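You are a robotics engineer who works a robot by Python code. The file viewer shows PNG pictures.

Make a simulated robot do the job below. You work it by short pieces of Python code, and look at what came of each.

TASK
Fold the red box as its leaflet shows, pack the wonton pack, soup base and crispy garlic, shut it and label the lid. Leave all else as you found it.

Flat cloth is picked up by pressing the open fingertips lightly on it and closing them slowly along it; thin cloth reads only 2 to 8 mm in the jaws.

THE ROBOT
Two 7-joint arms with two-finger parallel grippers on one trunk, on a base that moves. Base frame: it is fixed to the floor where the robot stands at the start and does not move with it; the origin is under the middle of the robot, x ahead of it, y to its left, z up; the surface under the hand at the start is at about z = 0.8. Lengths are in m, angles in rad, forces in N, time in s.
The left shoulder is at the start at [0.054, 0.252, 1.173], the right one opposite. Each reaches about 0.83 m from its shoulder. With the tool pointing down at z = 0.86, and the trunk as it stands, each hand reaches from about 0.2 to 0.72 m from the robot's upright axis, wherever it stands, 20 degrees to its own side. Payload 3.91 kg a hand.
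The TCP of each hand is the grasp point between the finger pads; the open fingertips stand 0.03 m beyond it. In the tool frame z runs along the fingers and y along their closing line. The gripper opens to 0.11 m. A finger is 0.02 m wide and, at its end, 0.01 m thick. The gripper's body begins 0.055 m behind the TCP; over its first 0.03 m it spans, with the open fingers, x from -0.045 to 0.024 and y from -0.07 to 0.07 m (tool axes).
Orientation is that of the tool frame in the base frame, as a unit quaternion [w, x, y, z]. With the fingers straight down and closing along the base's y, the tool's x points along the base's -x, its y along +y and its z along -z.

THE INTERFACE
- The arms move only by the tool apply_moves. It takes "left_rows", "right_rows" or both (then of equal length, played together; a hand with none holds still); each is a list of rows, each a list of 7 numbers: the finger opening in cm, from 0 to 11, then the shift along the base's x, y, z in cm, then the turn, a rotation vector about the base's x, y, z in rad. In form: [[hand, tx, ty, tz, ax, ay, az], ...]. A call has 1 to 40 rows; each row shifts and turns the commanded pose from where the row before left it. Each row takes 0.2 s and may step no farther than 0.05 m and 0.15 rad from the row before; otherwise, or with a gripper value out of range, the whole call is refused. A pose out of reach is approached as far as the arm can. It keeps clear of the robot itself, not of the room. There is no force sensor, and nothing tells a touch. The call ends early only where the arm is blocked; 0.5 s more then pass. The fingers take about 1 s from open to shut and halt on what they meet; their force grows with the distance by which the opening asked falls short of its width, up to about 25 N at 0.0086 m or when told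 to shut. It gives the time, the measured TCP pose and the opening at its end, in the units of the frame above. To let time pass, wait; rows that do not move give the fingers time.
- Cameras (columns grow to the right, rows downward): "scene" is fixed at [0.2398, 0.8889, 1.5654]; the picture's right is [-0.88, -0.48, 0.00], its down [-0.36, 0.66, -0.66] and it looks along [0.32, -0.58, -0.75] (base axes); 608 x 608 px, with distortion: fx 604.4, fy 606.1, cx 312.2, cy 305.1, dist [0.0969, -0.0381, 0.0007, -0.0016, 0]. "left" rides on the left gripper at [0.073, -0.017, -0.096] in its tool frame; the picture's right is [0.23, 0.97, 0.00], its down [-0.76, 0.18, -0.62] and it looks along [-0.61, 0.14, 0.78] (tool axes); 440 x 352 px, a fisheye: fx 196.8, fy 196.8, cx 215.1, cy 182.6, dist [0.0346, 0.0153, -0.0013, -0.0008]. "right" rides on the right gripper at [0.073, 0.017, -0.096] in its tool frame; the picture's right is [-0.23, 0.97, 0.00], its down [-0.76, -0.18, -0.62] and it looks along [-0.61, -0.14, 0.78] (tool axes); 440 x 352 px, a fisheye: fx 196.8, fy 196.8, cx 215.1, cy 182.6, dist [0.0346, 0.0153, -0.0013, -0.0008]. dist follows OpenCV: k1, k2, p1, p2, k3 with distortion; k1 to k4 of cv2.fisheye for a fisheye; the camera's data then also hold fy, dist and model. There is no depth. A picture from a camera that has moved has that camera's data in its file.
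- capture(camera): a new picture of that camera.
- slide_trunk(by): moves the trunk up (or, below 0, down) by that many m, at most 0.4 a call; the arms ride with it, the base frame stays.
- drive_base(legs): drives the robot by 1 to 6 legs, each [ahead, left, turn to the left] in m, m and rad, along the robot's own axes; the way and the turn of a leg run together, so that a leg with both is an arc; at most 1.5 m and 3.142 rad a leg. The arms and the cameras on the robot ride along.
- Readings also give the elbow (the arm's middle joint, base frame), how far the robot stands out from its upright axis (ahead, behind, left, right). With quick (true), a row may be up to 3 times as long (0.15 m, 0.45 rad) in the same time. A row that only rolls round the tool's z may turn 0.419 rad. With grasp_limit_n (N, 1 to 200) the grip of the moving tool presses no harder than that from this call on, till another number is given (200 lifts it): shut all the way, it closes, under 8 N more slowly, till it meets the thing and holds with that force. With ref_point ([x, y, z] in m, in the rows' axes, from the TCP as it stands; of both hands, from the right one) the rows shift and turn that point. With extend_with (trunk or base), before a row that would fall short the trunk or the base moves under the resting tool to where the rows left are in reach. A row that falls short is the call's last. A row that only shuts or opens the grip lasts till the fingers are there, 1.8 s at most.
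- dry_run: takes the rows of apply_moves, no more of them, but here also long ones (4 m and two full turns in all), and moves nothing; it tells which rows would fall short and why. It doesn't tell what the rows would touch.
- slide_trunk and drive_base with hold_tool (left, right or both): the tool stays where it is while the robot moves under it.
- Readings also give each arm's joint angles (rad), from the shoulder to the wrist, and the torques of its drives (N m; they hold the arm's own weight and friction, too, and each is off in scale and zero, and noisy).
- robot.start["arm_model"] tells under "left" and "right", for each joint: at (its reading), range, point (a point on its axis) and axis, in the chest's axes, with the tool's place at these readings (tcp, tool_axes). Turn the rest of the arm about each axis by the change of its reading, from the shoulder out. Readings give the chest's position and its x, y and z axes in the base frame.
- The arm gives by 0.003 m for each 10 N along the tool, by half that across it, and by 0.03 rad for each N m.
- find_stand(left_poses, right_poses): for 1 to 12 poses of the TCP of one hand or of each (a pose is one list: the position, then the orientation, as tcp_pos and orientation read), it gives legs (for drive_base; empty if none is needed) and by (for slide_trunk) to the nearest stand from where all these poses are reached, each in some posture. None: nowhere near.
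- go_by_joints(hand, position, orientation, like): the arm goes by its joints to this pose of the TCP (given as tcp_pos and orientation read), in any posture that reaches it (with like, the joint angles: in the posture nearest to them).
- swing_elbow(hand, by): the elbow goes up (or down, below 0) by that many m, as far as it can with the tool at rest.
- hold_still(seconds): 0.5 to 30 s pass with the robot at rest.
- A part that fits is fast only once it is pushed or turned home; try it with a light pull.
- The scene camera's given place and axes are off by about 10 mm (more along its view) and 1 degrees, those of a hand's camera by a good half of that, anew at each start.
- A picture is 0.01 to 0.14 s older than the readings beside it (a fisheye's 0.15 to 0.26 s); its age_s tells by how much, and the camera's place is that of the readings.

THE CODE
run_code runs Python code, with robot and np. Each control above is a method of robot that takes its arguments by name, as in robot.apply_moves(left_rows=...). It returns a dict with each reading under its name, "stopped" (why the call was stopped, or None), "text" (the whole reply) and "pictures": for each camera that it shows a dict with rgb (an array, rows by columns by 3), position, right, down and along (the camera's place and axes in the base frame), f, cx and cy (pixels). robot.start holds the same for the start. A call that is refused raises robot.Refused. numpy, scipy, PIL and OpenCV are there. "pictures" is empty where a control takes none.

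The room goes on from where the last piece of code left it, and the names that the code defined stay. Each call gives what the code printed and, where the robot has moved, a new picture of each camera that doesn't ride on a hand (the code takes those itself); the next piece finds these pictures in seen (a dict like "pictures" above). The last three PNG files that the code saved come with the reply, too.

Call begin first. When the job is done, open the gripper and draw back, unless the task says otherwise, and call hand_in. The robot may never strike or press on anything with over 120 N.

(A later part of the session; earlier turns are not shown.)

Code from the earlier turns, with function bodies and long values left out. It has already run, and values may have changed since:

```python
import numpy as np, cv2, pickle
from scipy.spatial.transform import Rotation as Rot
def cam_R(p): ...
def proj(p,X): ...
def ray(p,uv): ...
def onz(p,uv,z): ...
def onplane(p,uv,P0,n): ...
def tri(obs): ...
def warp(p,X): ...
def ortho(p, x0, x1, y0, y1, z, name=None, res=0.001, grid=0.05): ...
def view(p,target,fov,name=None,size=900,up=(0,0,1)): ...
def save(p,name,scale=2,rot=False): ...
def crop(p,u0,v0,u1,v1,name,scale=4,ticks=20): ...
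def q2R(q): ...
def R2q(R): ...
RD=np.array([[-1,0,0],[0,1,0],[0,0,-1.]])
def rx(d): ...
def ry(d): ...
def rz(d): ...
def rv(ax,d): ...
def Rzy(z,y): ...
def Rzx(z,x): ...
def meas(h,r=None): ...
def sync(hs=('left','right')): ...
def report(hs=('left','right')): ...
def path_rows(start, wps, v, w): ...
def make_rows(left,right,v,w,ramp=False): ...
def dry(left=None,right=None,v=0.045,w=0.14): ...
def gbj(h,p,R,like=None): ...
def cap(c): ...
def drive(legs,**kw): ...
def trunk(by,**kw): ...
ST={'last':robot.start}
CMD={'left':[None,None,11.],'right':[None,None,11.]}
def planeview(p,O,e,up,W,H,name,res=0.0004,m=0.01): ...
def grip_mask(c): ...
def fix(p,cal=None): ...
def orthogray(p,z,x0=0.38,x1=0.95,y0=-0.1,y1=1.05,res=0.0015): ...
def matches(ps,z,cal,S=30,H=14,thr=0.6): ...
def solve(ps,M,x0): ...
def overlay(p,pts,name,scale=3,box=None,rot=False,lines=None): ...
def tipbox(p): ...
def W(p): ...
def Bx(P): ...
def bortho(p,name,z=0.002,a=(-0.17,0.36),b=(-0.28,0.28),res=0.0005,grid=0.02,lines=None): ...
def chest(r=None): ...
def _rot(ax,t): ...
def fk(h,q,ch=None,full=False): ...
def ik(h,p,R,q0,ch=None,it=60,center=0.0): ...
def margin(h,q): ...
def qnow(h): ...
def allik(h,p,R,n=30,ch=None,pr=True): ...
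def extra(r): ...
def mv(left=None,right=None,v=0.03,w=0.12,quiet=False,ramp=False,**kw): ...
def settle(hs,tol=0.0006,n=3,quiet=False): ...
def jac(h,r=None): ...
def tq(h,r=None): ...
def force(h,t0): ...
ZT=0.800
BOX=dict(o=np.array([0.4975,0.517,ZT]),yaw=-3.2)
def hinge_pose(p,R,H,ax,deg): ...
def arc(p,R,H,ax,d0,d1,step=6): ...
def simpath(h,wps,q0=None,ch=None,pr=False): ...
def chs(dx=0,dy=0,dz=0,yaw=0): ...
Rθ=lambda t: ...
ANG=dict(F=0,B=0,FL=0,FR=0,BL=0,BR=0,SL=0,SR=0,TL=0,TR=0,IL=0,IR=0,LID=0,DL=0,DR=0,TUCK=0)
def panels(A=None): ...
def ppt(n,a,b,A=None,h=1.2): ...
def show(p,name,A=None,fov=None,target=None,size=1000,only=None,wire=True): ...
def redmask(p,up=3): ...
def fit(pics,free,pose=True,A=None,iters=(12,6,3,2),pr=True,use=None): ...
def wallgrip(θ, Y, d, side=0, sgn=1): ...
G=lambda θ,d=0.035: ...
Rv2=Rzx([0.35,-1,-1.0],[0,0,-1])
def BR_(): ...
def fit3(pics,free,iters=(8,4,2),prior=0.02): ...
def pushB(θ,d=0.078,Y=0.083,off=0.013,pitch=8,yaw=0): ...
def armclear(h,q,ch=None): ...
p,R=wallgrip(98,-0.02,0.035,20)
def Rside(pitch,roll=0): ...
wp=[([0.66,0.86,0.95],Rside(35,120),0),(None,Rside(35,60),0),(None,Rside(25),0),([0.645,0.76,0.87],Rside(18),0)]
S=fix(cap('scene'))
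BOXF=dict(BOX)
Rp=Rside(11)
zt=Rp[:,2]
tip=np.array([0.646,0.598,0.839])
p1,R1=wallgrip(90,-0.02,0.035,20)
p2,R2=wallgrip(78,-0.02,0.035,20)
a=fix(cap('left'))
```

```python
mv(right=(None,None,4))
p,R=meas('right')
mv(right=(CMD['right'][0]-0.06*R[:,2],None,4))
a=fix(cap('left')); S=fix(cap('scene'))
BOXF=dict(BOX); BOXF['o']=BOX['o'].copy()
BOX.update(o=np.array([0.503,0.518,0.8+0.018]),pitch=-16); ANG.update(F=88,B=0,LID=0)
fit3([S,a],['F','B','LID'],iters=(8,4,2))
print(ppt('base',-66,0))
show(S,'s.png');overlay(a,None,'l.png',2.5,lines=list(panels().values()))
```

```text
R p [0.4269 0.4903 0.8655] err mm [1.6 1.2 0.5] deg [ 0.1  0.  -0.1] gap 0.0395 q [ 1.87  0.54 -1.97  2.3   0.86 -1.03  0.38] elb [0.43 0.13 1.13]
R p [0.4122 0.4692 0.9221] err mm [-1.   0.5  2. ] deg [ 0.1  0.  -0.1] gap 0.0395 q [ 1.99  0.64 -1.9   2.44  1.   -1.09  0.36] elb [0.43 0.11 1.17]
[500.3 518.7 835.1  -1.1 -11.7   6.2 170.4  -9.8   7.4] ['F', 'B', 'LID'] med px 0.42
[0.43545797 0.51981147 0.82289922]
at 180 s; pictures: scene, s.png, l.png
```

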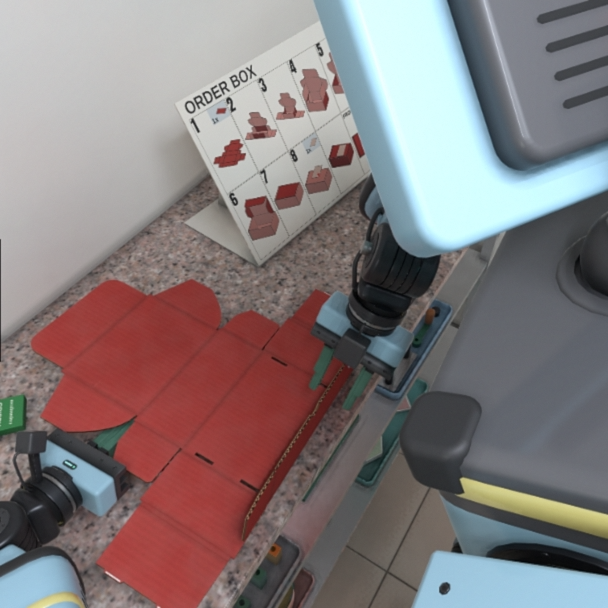

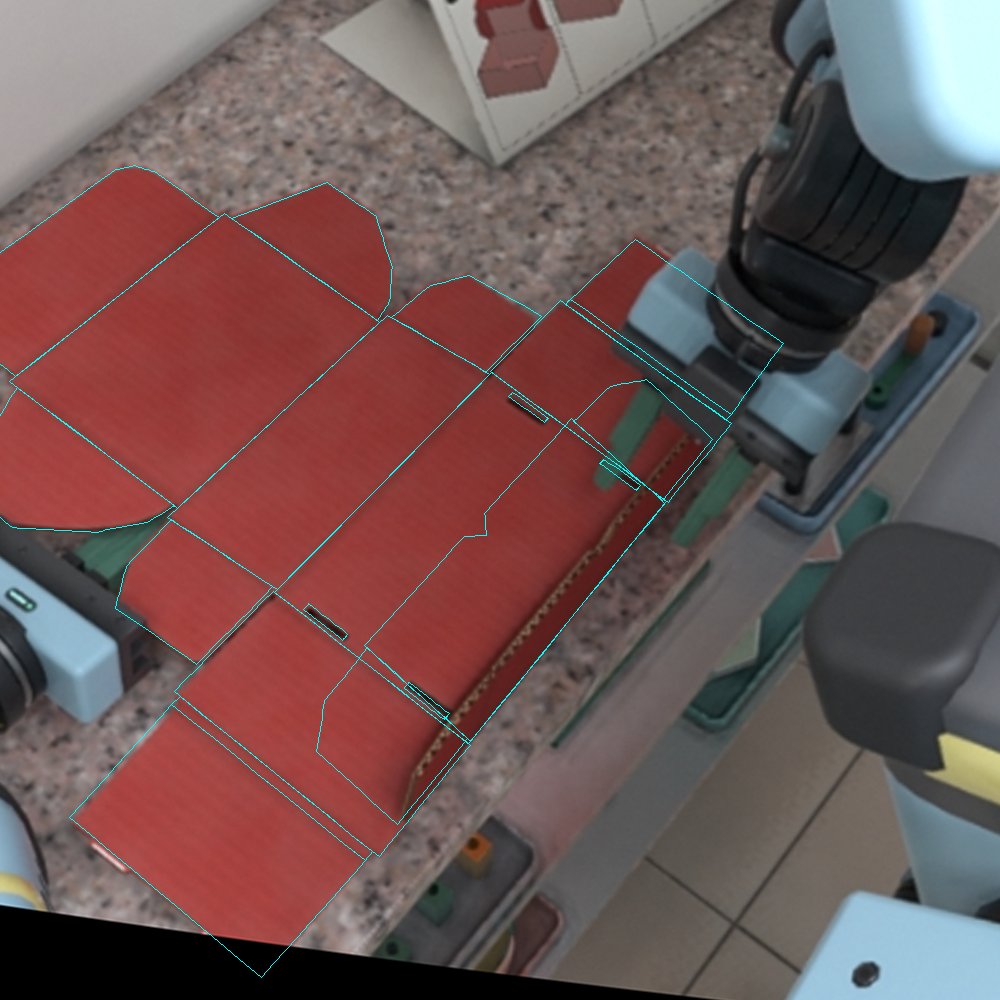

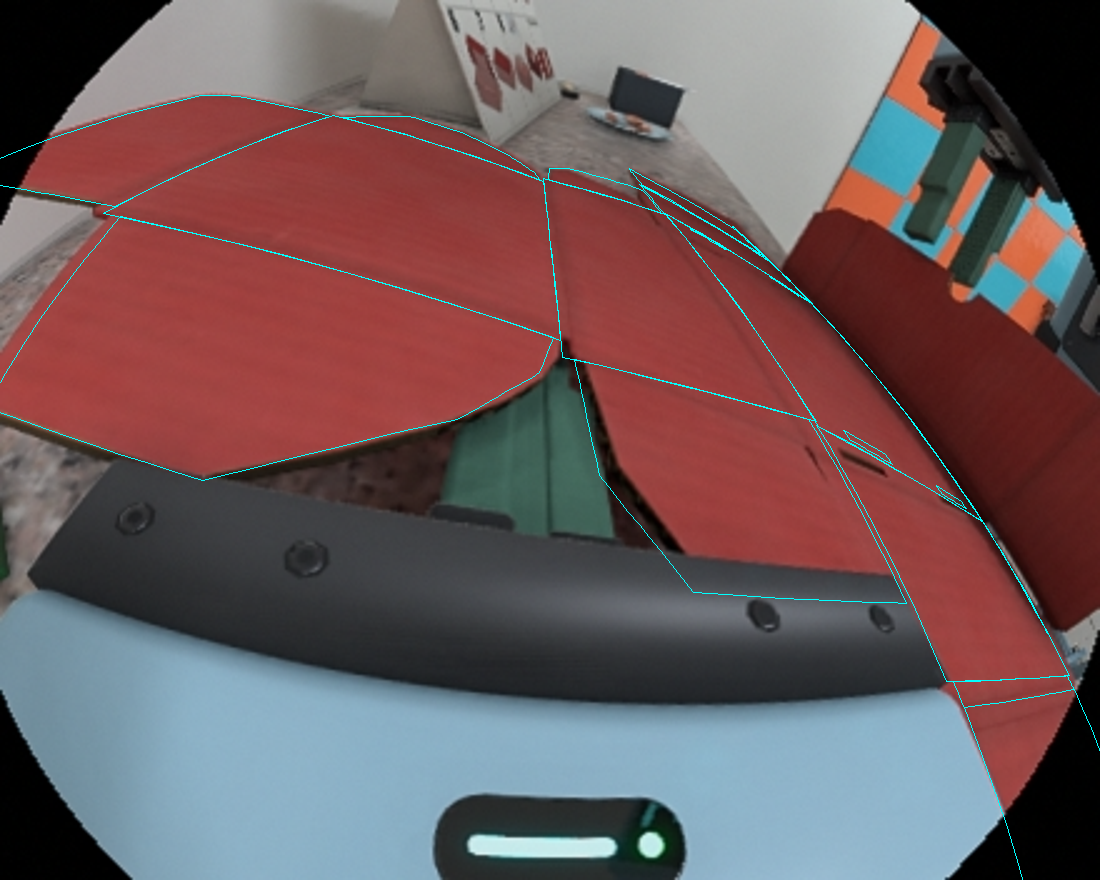

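```python
BOX.clear(); BOX.update(o=np.array([0.503,0.518,ZT]),yaw=-1.1); ANG.update(F=88,B=0,LID=0)
Rh=BR_()@ry(-20)@RD
def hold(h,X=0.022,Y=0.015,R=None):
    R=Rh if R is None else R
    return W([X,Y,0.006+h])-0.03*R[:,2],R
wp=[(np.array([0.45,0.48,0.95]),None,8),(*hold(0.10),8),(*hold(0.05),8)]
dry(right=wp+[hold(0)])
mv(right=wp); settle('right')
tr=tq('right'); tl=tq('left')
for h in (0.035,0.02,0.008):
    mv(right=hold(h),v=0.005,quiet=True); print(h,force('right',tr).round(1),force('left',tl).round(1))
mv(right=hold(-0.003),left=(CMD['left'][0]+[-0.008,0,0],None),v=0.004); print(force('right',tr).round(1),force('left',tl).round(1))
a=fix(cap('left')); S=fix(cap('scene')); b=fix(cap('right'))
fit([S,a],['B','LID'],A=dict(B=40))
overlay(a,None,'l.png',2.5,lines=list(panels().values())); show(S,'s.png');
```

```text
every row is in reach
R p [0.5123 0.5338 0.886 ] err mm [-2.7  1.   1.8] deg [ 0.1 -0.3  0.1] gap 0.0796 q [ 1.81  0.24 -1.75  1.93  1.   -1.49  1.78] elb [0.47 0.23 1.12]
R p [0.5156 0.5327 0.8841] err mm [ 0.6 -0.1 -0.1] deg [-0.2  0.2  0.1] gap 0.0796 q [ 1.81  0.24 -1.75  1.92  1.   -1.48  1.77] elb [0.46 0.23 1.12]
0.035 [ 0.   1.1 -0.6] [ 0.5 -0.6 -0.5]
0.02 [ 1.8 -0.1  4.8] [ 0.9 -0.8 -2.4]
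0.008 [2.  1.3 8.2] [-1.5  0.5 -4.8]
L p [0.6408 0.6289 0.8516] err mm [0.2 1.5 0.9] deg [ 0.1  0.1 -0.3] gap 0.0000 q [ 1.21  0.5  -1.05  1.06  2.42 -1.1   1.41] elb [0.37 0.92 0.98]
R p [0.5197 0.5323 0.8363] err mm [ 4.7 -0.5  5.1] deg [ 0.  -0.5  0.2] gap 0.0797 q [ 1.73  0.23 -1.82  1.85  0.9  -1.41  1.77] elb [0.46 0.23 1.09]
[5.4 0.4 8.7] [-1.  -0.  -5.2]
box [0.5055 0.517  0.8   ] -0.76 {'B': np.float64(45.7), 'LID': np.float64(-5.9)} n [285, 171] med px 0.65
at 189 s; pictures: scene, l.png, s.png
```

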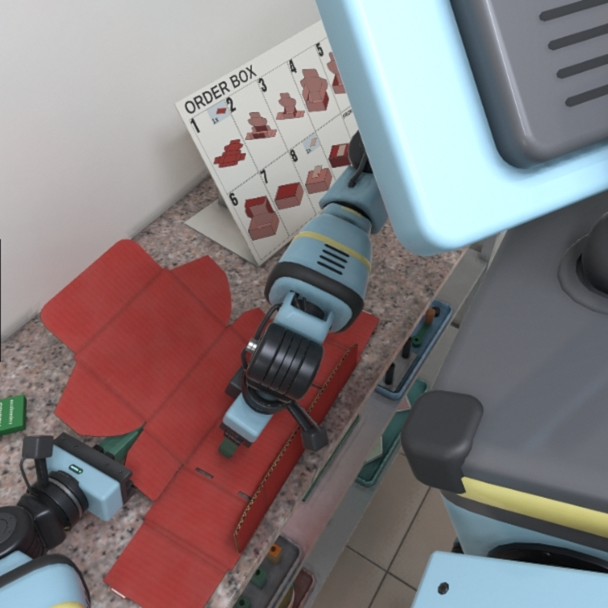

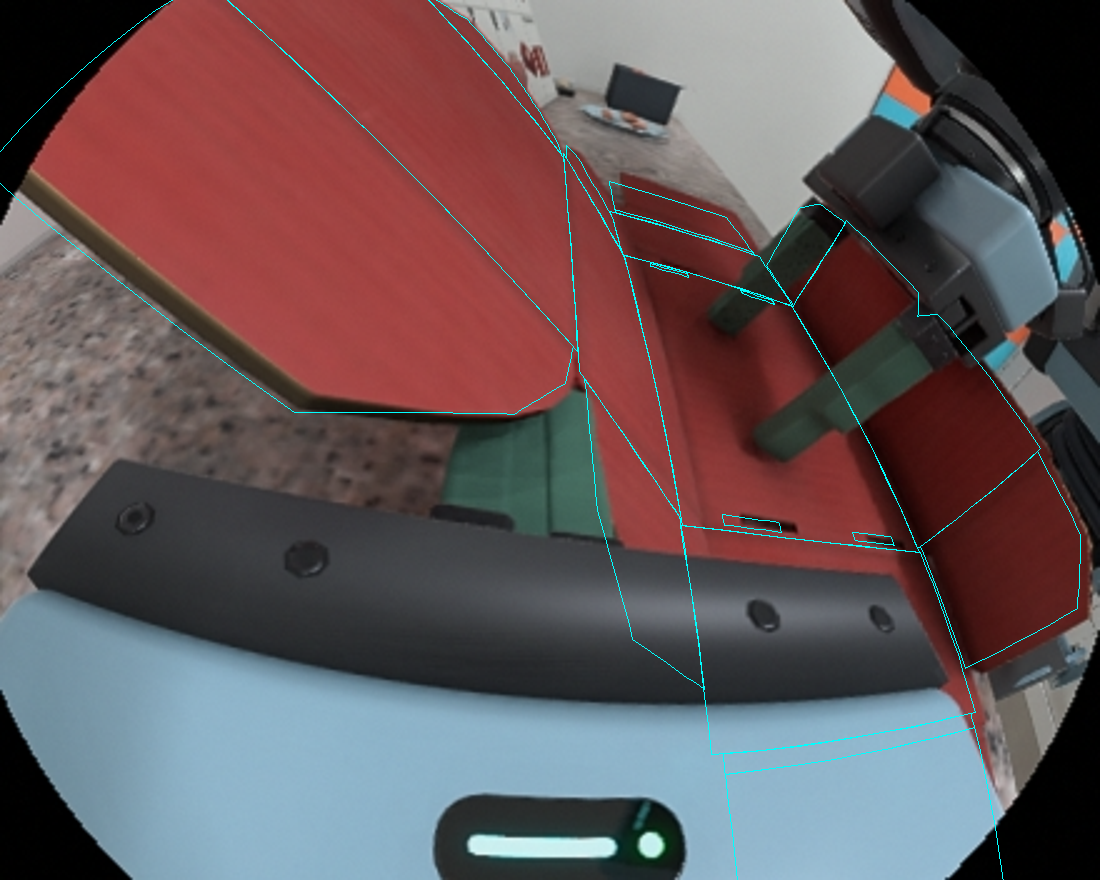

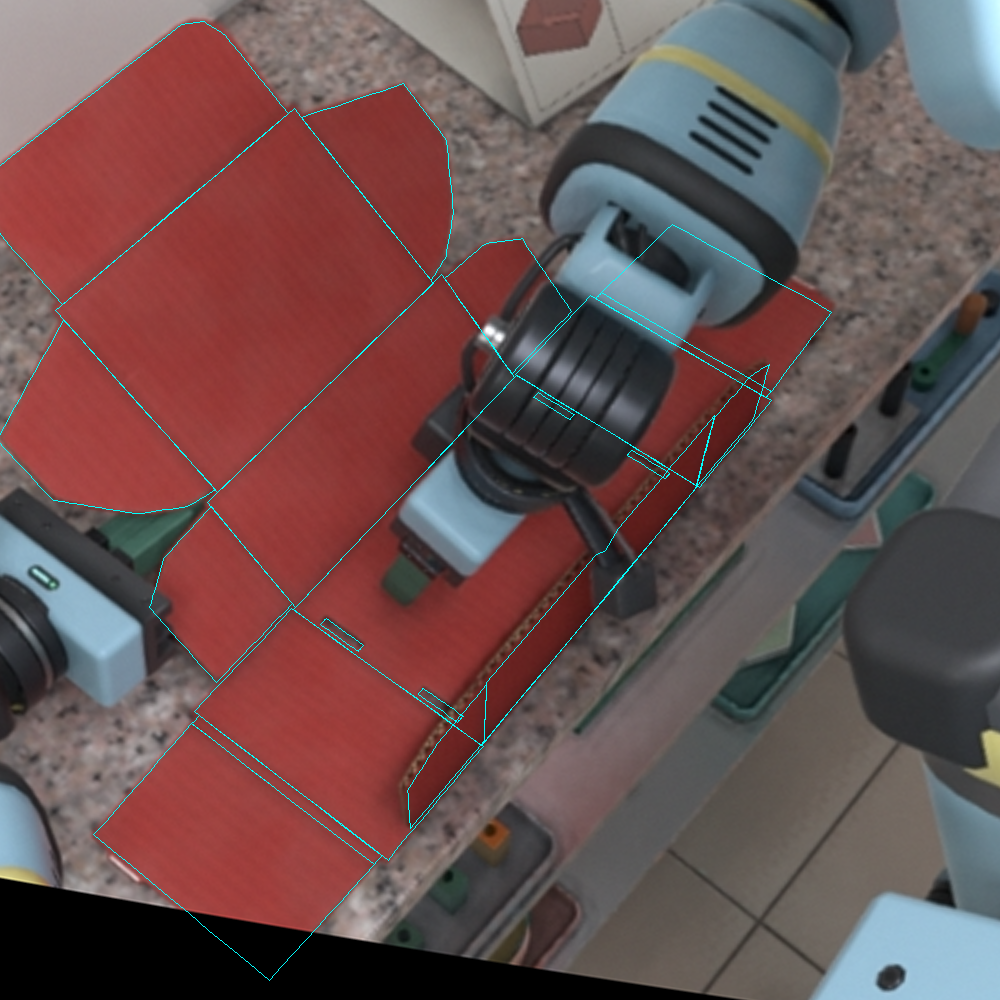

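```python
mv(right=hold(-0.008),v=0.003); print(force('right',tr).round(1))
mv(left=[pushB(t,d=d,pitch=pt,off=0.0145) for t,d,pt in ((50,0.077,9),(58,0.074,7),(66,0.072,5),(74,0.072,4),(82,0.072,3))],v=0.006)
print(force('right',tr).round(1),force('left',tl).round(1)); report(['right'])
a=fix(cap('left')); S=fix(cap('scene'))
fit([S,a],['B','LID'],A=dict(B=82,LID=0))
overlay(a,None,'l.png',2.5,lines=list(panels().values())); show(S,'s.png');
```

```text
R p [0.5203 0.5323 0.8336] err mm [2.9 0.4 7.4] deg [-0.  -0.3  0. ] gap 0.0797 q [ 1.73  0.23 -1.82  1.84  0.9  -1.41  1.77] elb [0.46 0.24 1.09]
[-1.3 -1.9 17.4]
L p [0.5974 0.6295 0.8733] err mm [0.1 0.7 1.2] deg [ 0.2 -0.   0. ] gap 0.0000 q [ 1.05  0.58 -0.93  1.3   2.46 -1.06  1.41] elb [0.33 0.95 0.95]
[ 0.4 -0.8 14.2] [ 8.6 -3.3 -2.3]
R p [0.5203 0.5323 0.8336] err mm [2.9 0.4 7.4] deg [-0.  -0.2 -0.1] gap 0.0797 q [ 1.73  0.23 -1.82  1.84  0.9  -1.41  1.77] elb [0.46 0.24 1.09]
box [0.5056 0.5184 0.8   ] -0.86 {'B': np.float64(81.9), 'LID': np.float64(-1.9)} n [265, 124] med px 0.60
at 192 s; pictures: scene, l.png, s.png
```

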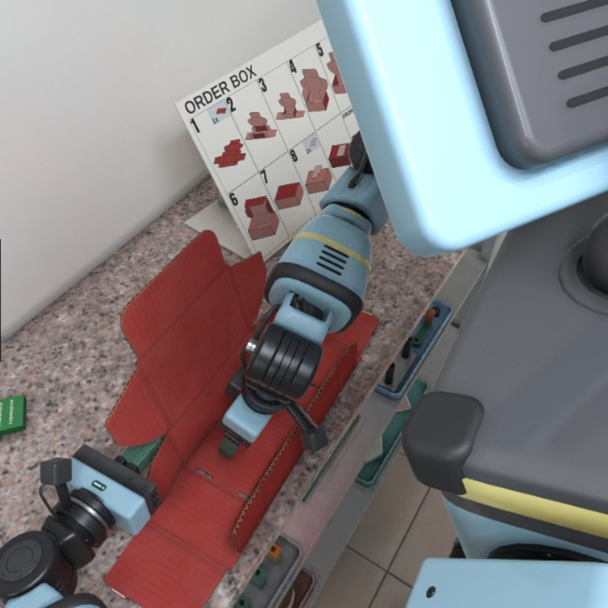

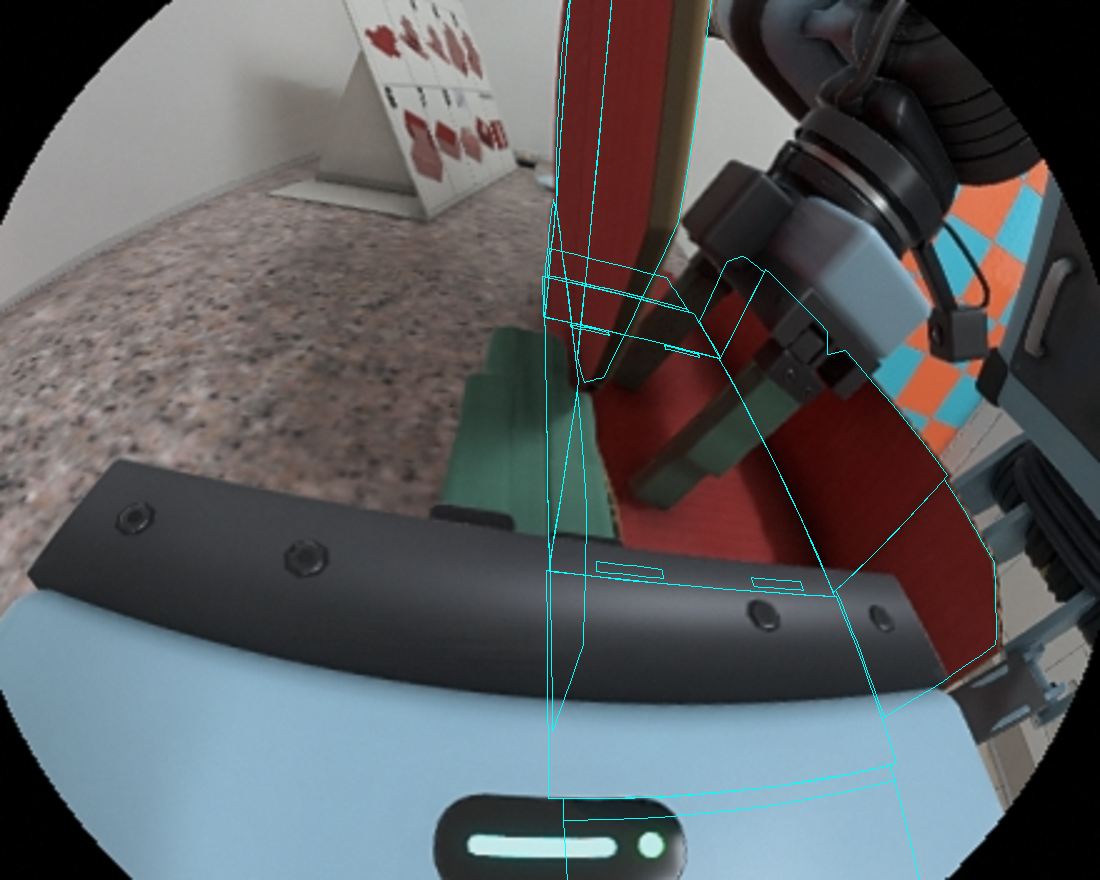

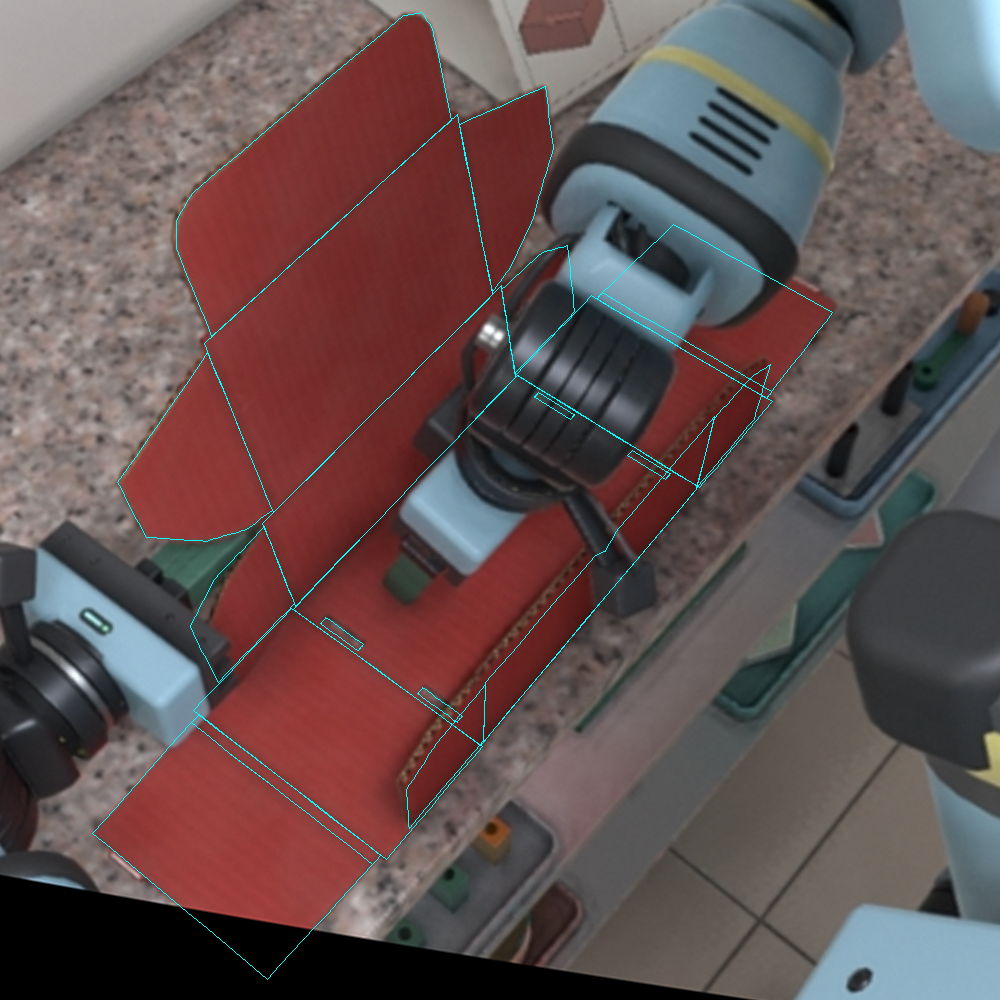

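```python
# rotate the holder about its lowest fingertip edge
pm,Rm=meas('right'); edge=pm+Rm@np.array([0.01,0,0.03])
p,R=CMD['right'][0],CMD['right'][1]; off=p-pm
pn,Rn=hinge_pose(pm,Rm,edge,BR_()@[0,1,0],-10)
r=dry(right=(pn+off,Rn))
mv(right=(pn+off,Rn),v=0.003,w=0.04); print(force('right',tr).round(1))
mv(left=[pushB(t,d=0.070,pitch=3,off=0.0145) for t in (90,96,102,109)],v=0.005)
print(force('right',tr).round(1),force('left',tl).round(1)); report(['right'])
a=fix(cap('left')); S=fix(cap('scene'))
fit([S,a],['B','LID'],A=dict(B=108,LID=0))
overlay(a,None,'l.png',2.5,lines=list(panels().values())); show(S,'s.png');
mv(left=[pushB(t,d=0.070,pitch=3,off=0.0145) for t in (100,90,80,70,60)],v=0.006)
a=fix(cap('left')); S=fix(cap('scene'))
fit([S,a],['B','LID'],A=dict(B=68,LID=0))
```

```text
every row is in reach
R p [0.5137 0.5322 0.8331] err mm [1.8 0.2 7.6] deg [-0.1 -0.8 -0. ] gap 0.0797 q [ 1.71  0.21 -1.88  1.92  0.68 -1.49  1.91] elb [0.46 0.24 1.08]
[ 1.6 -2.6 17.8]
L p [0.5674 0.6317 0.8771] err mm [3.2 1.3 3.4] deg [ 0.2 -0.3  0.1] gap 0.0000 q [ 0.98  0.66 -0.91  1.46  2.45 -0.99  1.43] elb [0.3  0.97 0.95]
[-0.5 -0.2 17.8] [15.5 -8.8 -3.1]
R p [0.5118 0.5335 0.8349] err mm [-0.1  1.5  9.4] deg [ 0.3 -0.6  0.7] gap 0.0797 q [ 1.71  0.22 -1.88  1.93  0.67 -1.48  1.9 ] elb [0.46 0.24 1.08]
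box [0.5028 0.5184 0.8   ] -1.3 {'B': np.float64(100.3), 'LID': np.float64(2.4)} n [211, 117] med px 1.01
L p [0.6184 0.6292 0.856 ] err mm [-0.5  0.4 -0.1] deg [ 0.2 -0.  -0.1] gap 0.0000 q [ 1.09  0.5  -0.91  1.11  2.44 -1.16  1.36] elb [0.35 0.92 0.95]
box [0.5046 0.5186 0.8   ] -0.23 {'B': np.float64(64.3), 'LID': np.float64(-1.5)} n [258, 343] med px 0.48
at 200 s; pictures: scene, l.png, s.png
```

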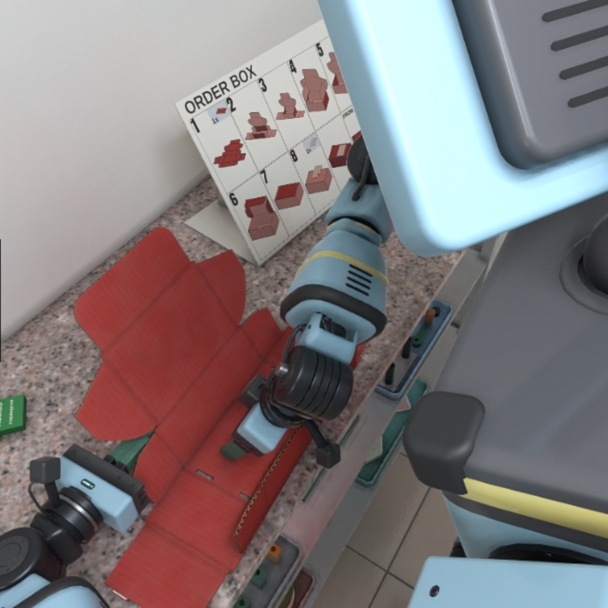

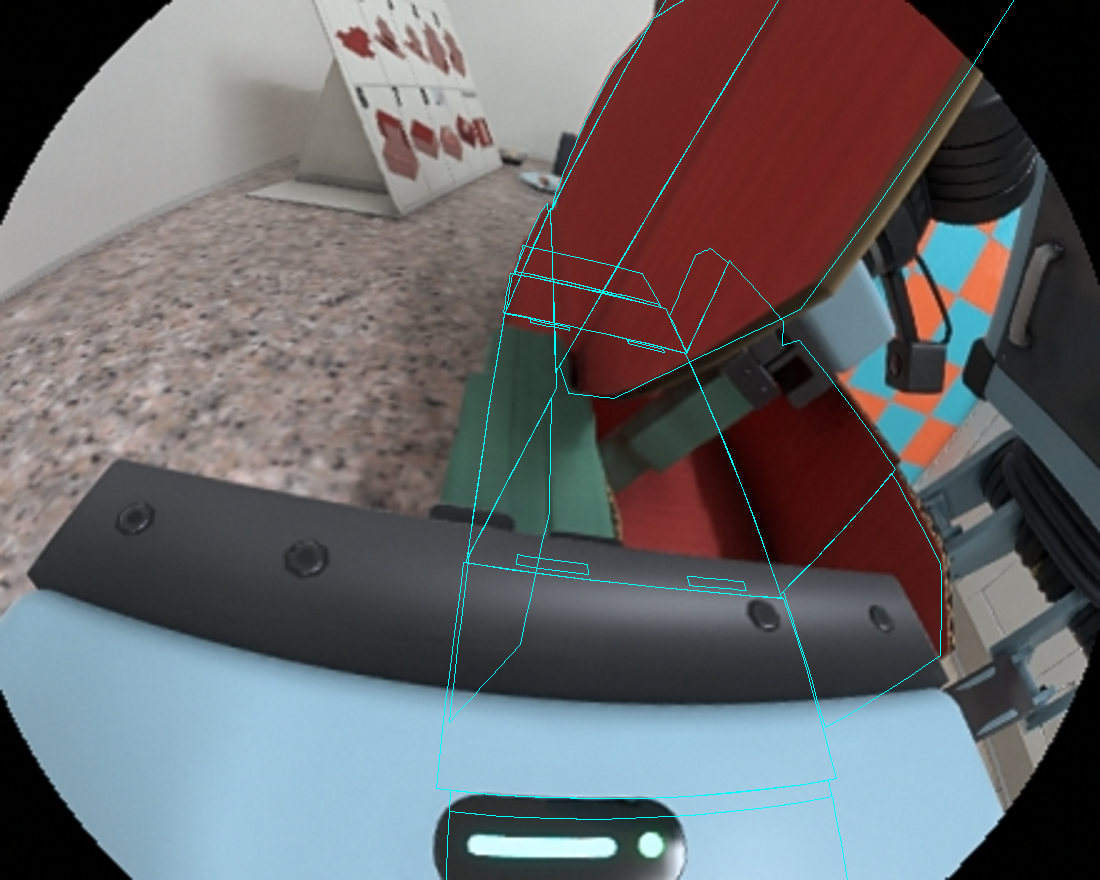

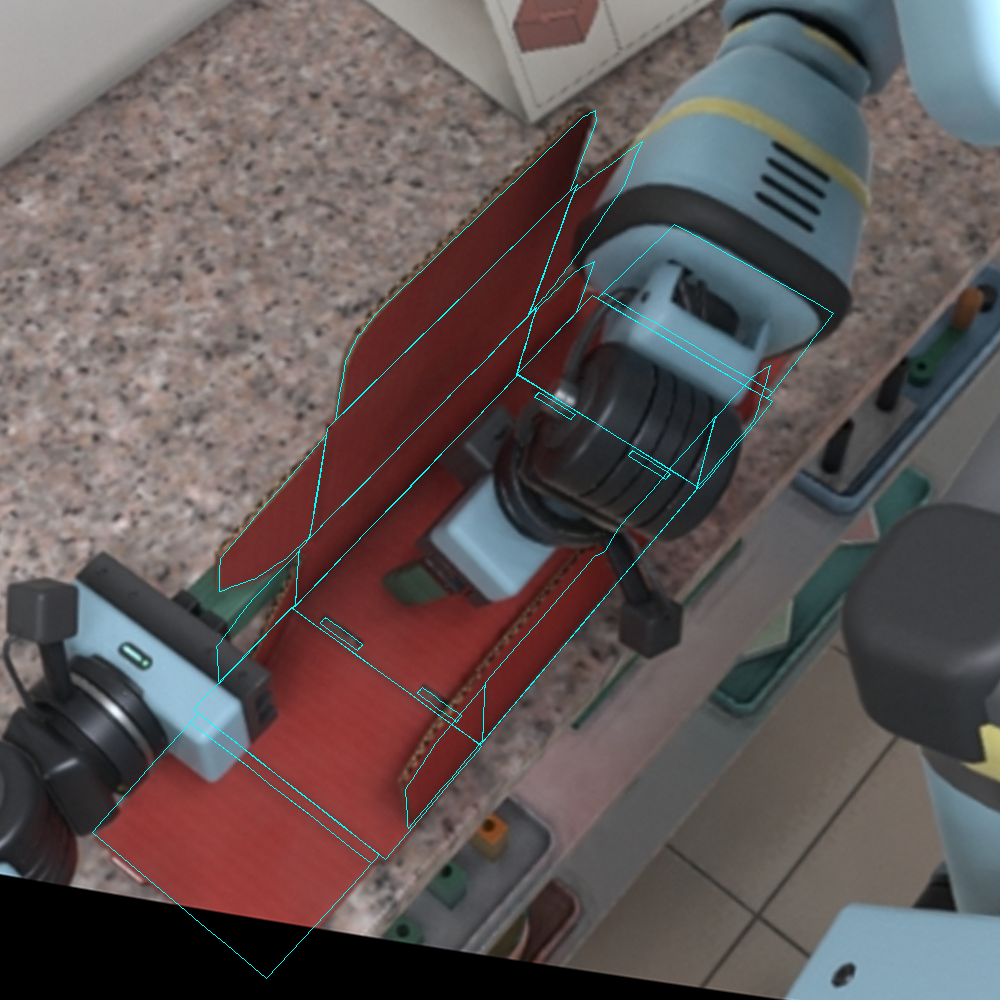

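```python
LOG=[]
_am=robot.apply_moves
def logr(r):
    if 'left_joint angles' in r: LOG.append({k:r[k] for k in r if k not in('pictures','text')})
def mv(left=None,right=None,v=0.03,w=0.12,quiet=False,ramp=False,**kw):
    if isinstance(left,tuple): left=[left]
    if isinstance(right,tuple): right=[right]
    rows=make_rows(left,right,v,w,ramp); N=len(next(iter(rows.values())))
    for i in range(0,N,40):
        r=robot.apply_moves(**{h+'_rows':rows[h][i:i+40] for h in rows},**kw); ST['last']=r; logr(r)
        for h in rows:
            for row in rows[h][i:i+40]:
                CMD[h][0]=CMD[h][0]+np.array(row[1:4])/100; CMD[h][1]=Rot.from_rotvec(row[4:7]).as_matrix()@CMD[h][1]; CMD[h][2]=row[0]
        ex=extra(r)
        if ex: print('TEXT:',ex)
        if r['stopped']:
            print('STOPPED:',r['stopped']); report(list(rows)); sync(list(rows)); ST['stop']=r['stopped']
            raise RuntimeError('stopped')
    if not quiet: report(list(rows))
    return r
p,R=CMD['right'][0],CMD['right'][1]
mv(right=[(p+[0,0,0.02],None),(p+[-0.01,0,0.11],Rh),(np.array([0.45,0.36,0.97]),BR_()@RD,0)])
mv(left=pushB(55,d=0.075,pitch=6,off=0.02))
drive([[-0.06,0.10,0]],hold_tool='left')
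def Rblock(pitch=42,yaw=30):
    zt=BR_()@rz(yaw)@np.array([np.cos(np.radians(pitch)),0,-np.sin(np.radians(pitch))]); return Rzx(zt,[0,0,-1])
Rk=Rblock(); tipk=W([-0.083,0.075,0.0095]); pk=tipk-0.03*Rk[:,2]
wp=[(pk+[-0.03,-0.05,0.06],Rk,0),(pk+[-0.01,0,0.01],Rk),(pk,Rk)]
dry(right=wp); simpath('right',wp,pr=True);
dry(left=[pushB(t,d=0.07,pitch=3) for t in (70,90,110,135)])
```

```text
R p [0.4552 0.3588 0.9702] err mm [ 5.2 -1.2  0.2] deg [-0.  0. -0.] gap 0.0000 q [ 1.9   0.83 -1.55  2.27  1.51 -1.58  1.45] elb [0.38 0.06 1.16]
L p [0.6303 0.6307 0.8563] err mm [-0.1 -0.3  2. ] deg [ 0.1 -0.1 -0.3] gap 0.0000 q [ 1.11  0.49 -0.93  1.09  2.41 -1.14  1.38] elb [0.35 0.92 0.96]
None [0.0288, 0.6366, -0.004] [0.661, 0.28, 0.346, 0.539]
L p [0.6306 0.6302 0.8552] err mm [0. 0. 0.] deg [0. 0. 0.] gap 0.0000 q [ 1.32  0.12 -0.97  0.57  2.39 -1.2   1.29] elb [0.36 0.9  0.99]
R p [0.3956 0.4599 0.9702] err mm [0. 0. 0.] deg [0. 0. 0.] gap 0.0000 q [ 1.9   0.82 -1.55  2.27  1.52 -1.58  1.45] elb [0.33 0.16 1.16]
right hand would fall short: row 1 (row 1: joint 4 at its end (1 is at the shoulder); short by 0.052 m and 0.471 rad; another posture of the arm reaches the last pose; with extend_with the robot looks for a place from which the rows are in reach)
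[0.373 0.533 0.89 ] [ 1.15  0.81 -1.49  2.46  0.07 -1.28  1.15] 0.025
[0.393 0.583 0.84 ] [ 1.05  0.65 -1.48  2.32 -0.03 -1.29  1.12] 0.0
[0.403 0.583 0.83 ] [ 1.01  0.64 -1.43  2.28 -0.03 -1.25  1.08] 0.0
every row is in reach
at 207 s; pictures: scene
```

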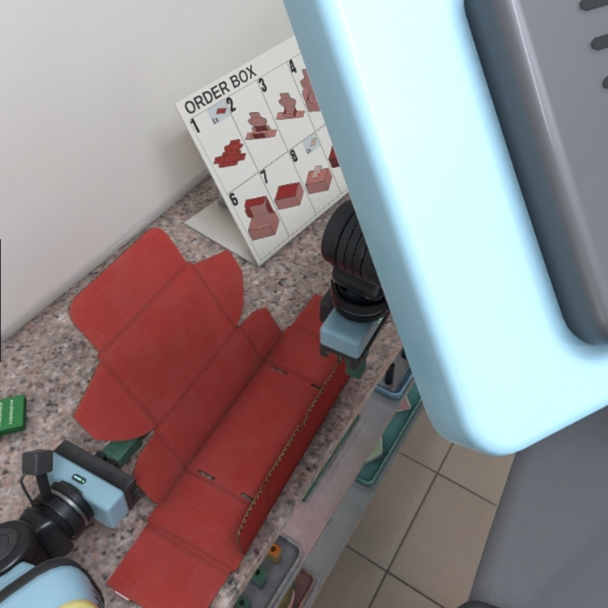

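```python
wp=[(np.array([0.385,0.56,0.885]),Rblock(80,15),0),(pk+[-0.012,0,0.012],Rk),(pk,Rk)]
r=dry(right=wp)
if 'every row' in r['text']:
    mv(right=wp[:2]); settle('right'); tr=tq('right')
    mv(right=wp[2:],v=0.004); print(force('right',tr).round(1))
    b=fix(cap('right')); save(b,'r.png',2,rot=True)
    a=fix(cap('left')); S=fix(cap('scene'))
    fit([S,a],['B','LID'],A=dict(B=64,LID=0))
```

```text
every row is in reach
R p [0.3894 0.5838 0.8405] err mm [-1.1  0.9 -1.1] deg [ 0.1 -0.3 -0.2] gap 0.0000 q [ 1.55  0.57 -2.    2.33 -0.01 -1.31  1.59] elb [0.34 0.22 1.04]
R p [0.3909 0.5836 0.8402] err mm [ 0.4  0.7 -1.4] deg [ 0.1 -0.2 -0.2] gap 0.0000 q [ 1.55  0.57 -2.    2.33 -0.01 -1.32  1.59] elb [0.34 0.23 1.04]
R p [0.4006 0.584  0.8276] err mm [-1.9  1.1 -2. ] deg [ 0.1 -0.2 -0.3] gap 0.0000 q [ 1.54  0.58 -1.99  2.28 -0.02 -1.26  1.58] elb [0.34 0.22 1.04]
[ 0.2 -1.1 -0.5]
box [0.5027 0.5182 0.8   ] -0.0 {'B': np.float64(62.2), 'LID': np.float64(-2.3)} n [321, 252] med px 0.53
at 212 s; pictures: scene, r.png
```

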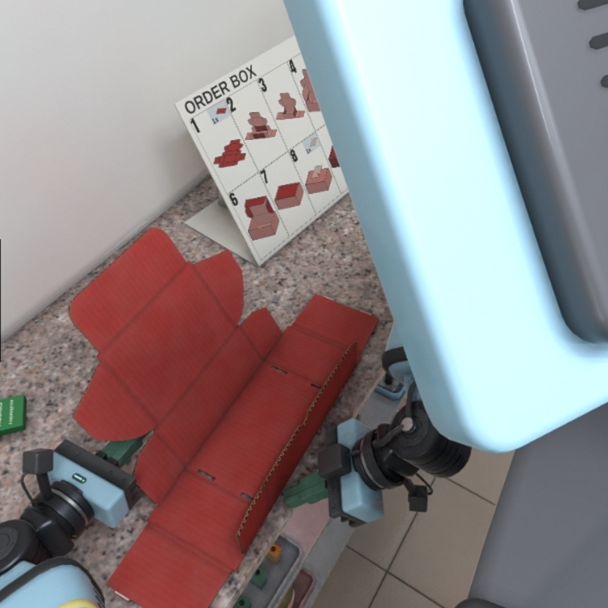

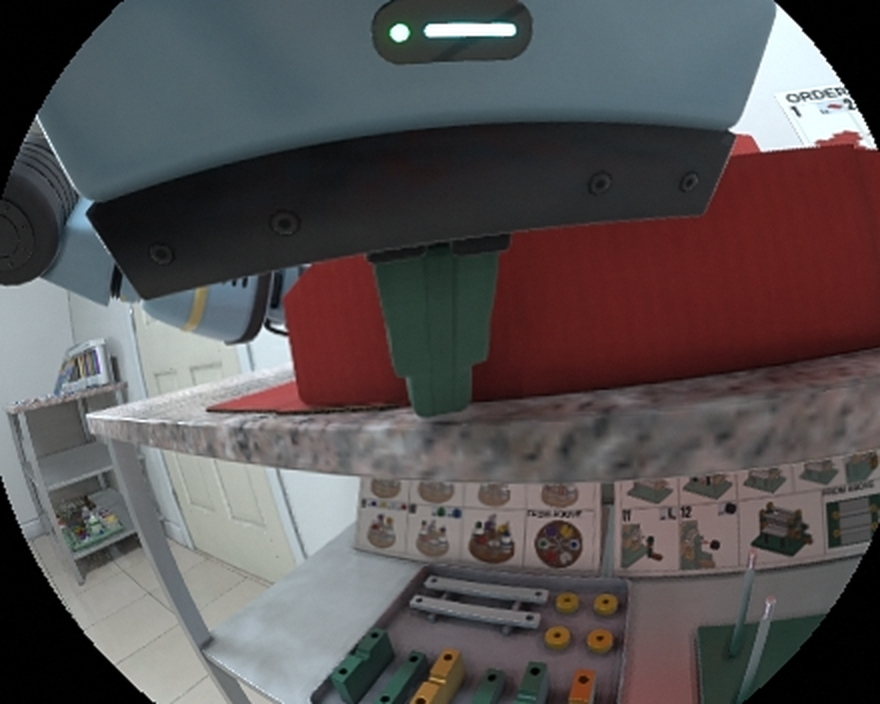

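```python
mv(right=(CMD['right'][0]+[0.005,0,0.001],None),quiet=True)
mv(left=[pushB(t,d=d,pitch=3,off=0.0145,Y=0.080) for t,d in ((64,0.077),(75,0.077),(88,0.076),(100,0.074),(112,0.072))],v=0.005)
report(['right']); print(force('right',tr).round(1))
a=fix(cap('left')); S=fix(cap('scene'));b=fix(cap('right'))
BOXF=dict(BOX); ANG.update(B=105,LID=0,F=95)
fit3([S,a,b],['B','LID'],prior=0.1)
overlay(a,None,'l.png',2.5,lines=list(panels().values())); show(S,'s.png');
```

```text
L p [0.5559 0.6289 0.8769] err mm [0.7 0.8 1.9] deg [-0.   0.1 -0.1] gap 0.0000 q [ 1.1   0.37 -0.96  1.22  2.35 -0.93  1.48] elb [0.3  0.98 0.94]
R p [0.4063 0.5822 0.8305] err mm [-1.2 -0.7 -0.1] deg [ 0.1 -0.2 -0.3] gap 0.0000 q [ 1.55  0.58 -1.99  2.28 -0.   -1.25  1.58] elb [0.35 0.22 1.04]
[-2.7 -1.8  0.1]
[501.6 518.1 804.7   0.8  -0.6  -0.  111.3   0.3] ['B', 'LID'] med px 0.70
at 217 s; pictures: scene, l.png, s.png
```

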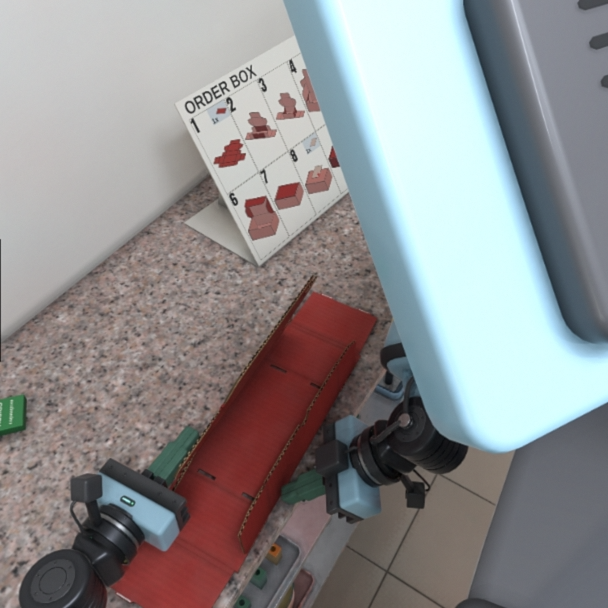

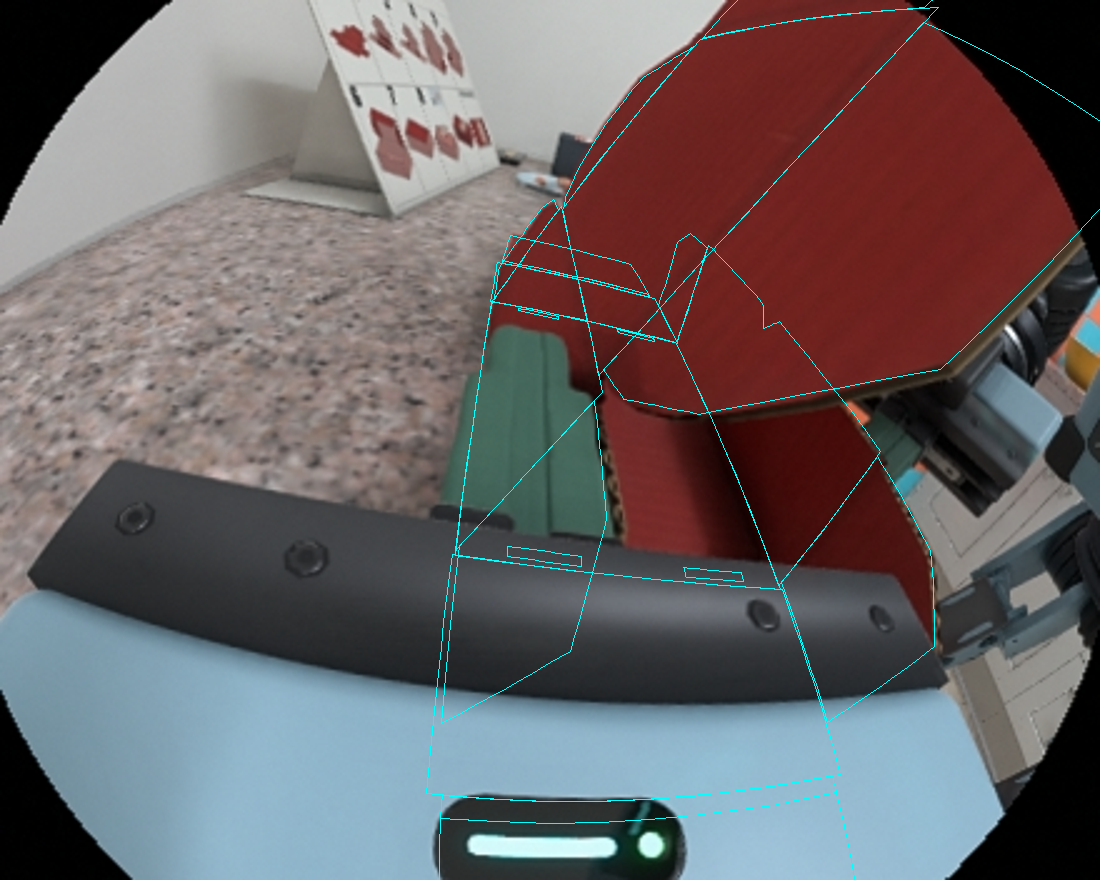

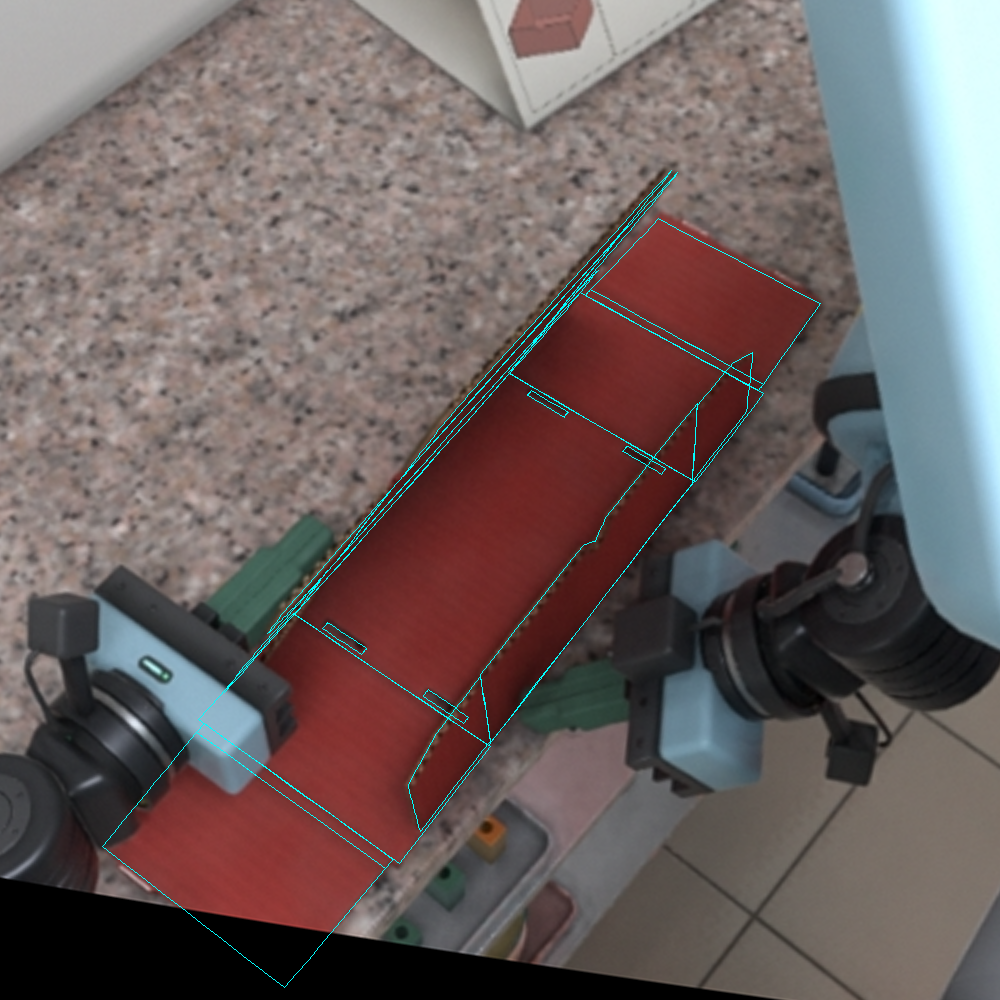

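```python
BOX.update(pitch=0,roll=0); BOX['o'][2]=ZT; BOX['yaw']=0.3
mv(left=[pushB(t,d=d,pitch=4,off=0.015,Y=0.080) for t,d in ((120,0.072),(128,0.072),(134,0.072))],v=0.005)
report(['right']); print(force('right',tr).round(1))
a=fix(cap('left')); S=fix(cap('scene'));b=fix(cap('right'))
fit([S,a,b],['B','LID'],A=dict(B=133,LID=0))
show(S,'s0.png');
mv(left=[pushB(t,d=0.072,pitch=4,off=0.015,Y=0.080) for t in (120,105,90,78)],v=0.006)
a=fix(cap('left')); S=fix(cap('scene'));b=fix(cap('right'))
fit([S,a,b],['B','LID'],A=dict(B=90,LID=0))
overlay(a,None,'l.png',2.5,lines=list(panels().values())); show(S,'s.png');
```

```text
L p [0.5286 0.6282 0.8661] err mm [0.9 0.  0.6] deg [-0.3 -0.2  0.3] gap 0.0000 q [ 1.05  0.43 -1.    1.34  2.35 -0.84  1.47] elb [0.29 1.   0.93]
R p [0.4045 0.582  0.8302] err mm [-3.  -0.9 -0.4] deg [ 0.  -0.1 -0.2] gap 0.0000 q [ 1.54  0.58 -1.99  2.28 -0.   -1.25  1.58] elb [0.34 0.22 1.04]
[-3.8 -0.5 -1.7]
box [0.5024 0.5106 0.8   ] 1.62 {'B': np.float64(136.6), 'LID': np.float64(2.3)} n [200, 171, 80] med px 2.12
L p [0.5953 0.6223 0.8765] err mm [ 0.4 -0.9  5.9] deg [ 0.8  0.2 -0.1] gap 0.0000 q [ 1.19  0.28 -0.97  1.02  2.35 -0.97  1.45] elb [0.33 0.96 0.96]
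box [0.5024 0.523  0.8   ] 0.78 {'B': np.float64(85.7), 'LID': np.float64(-3.1)} n [281, 122, 88] med px 1.44
at 222 s; pictures: scene, s0.png, l.png, s.png
```

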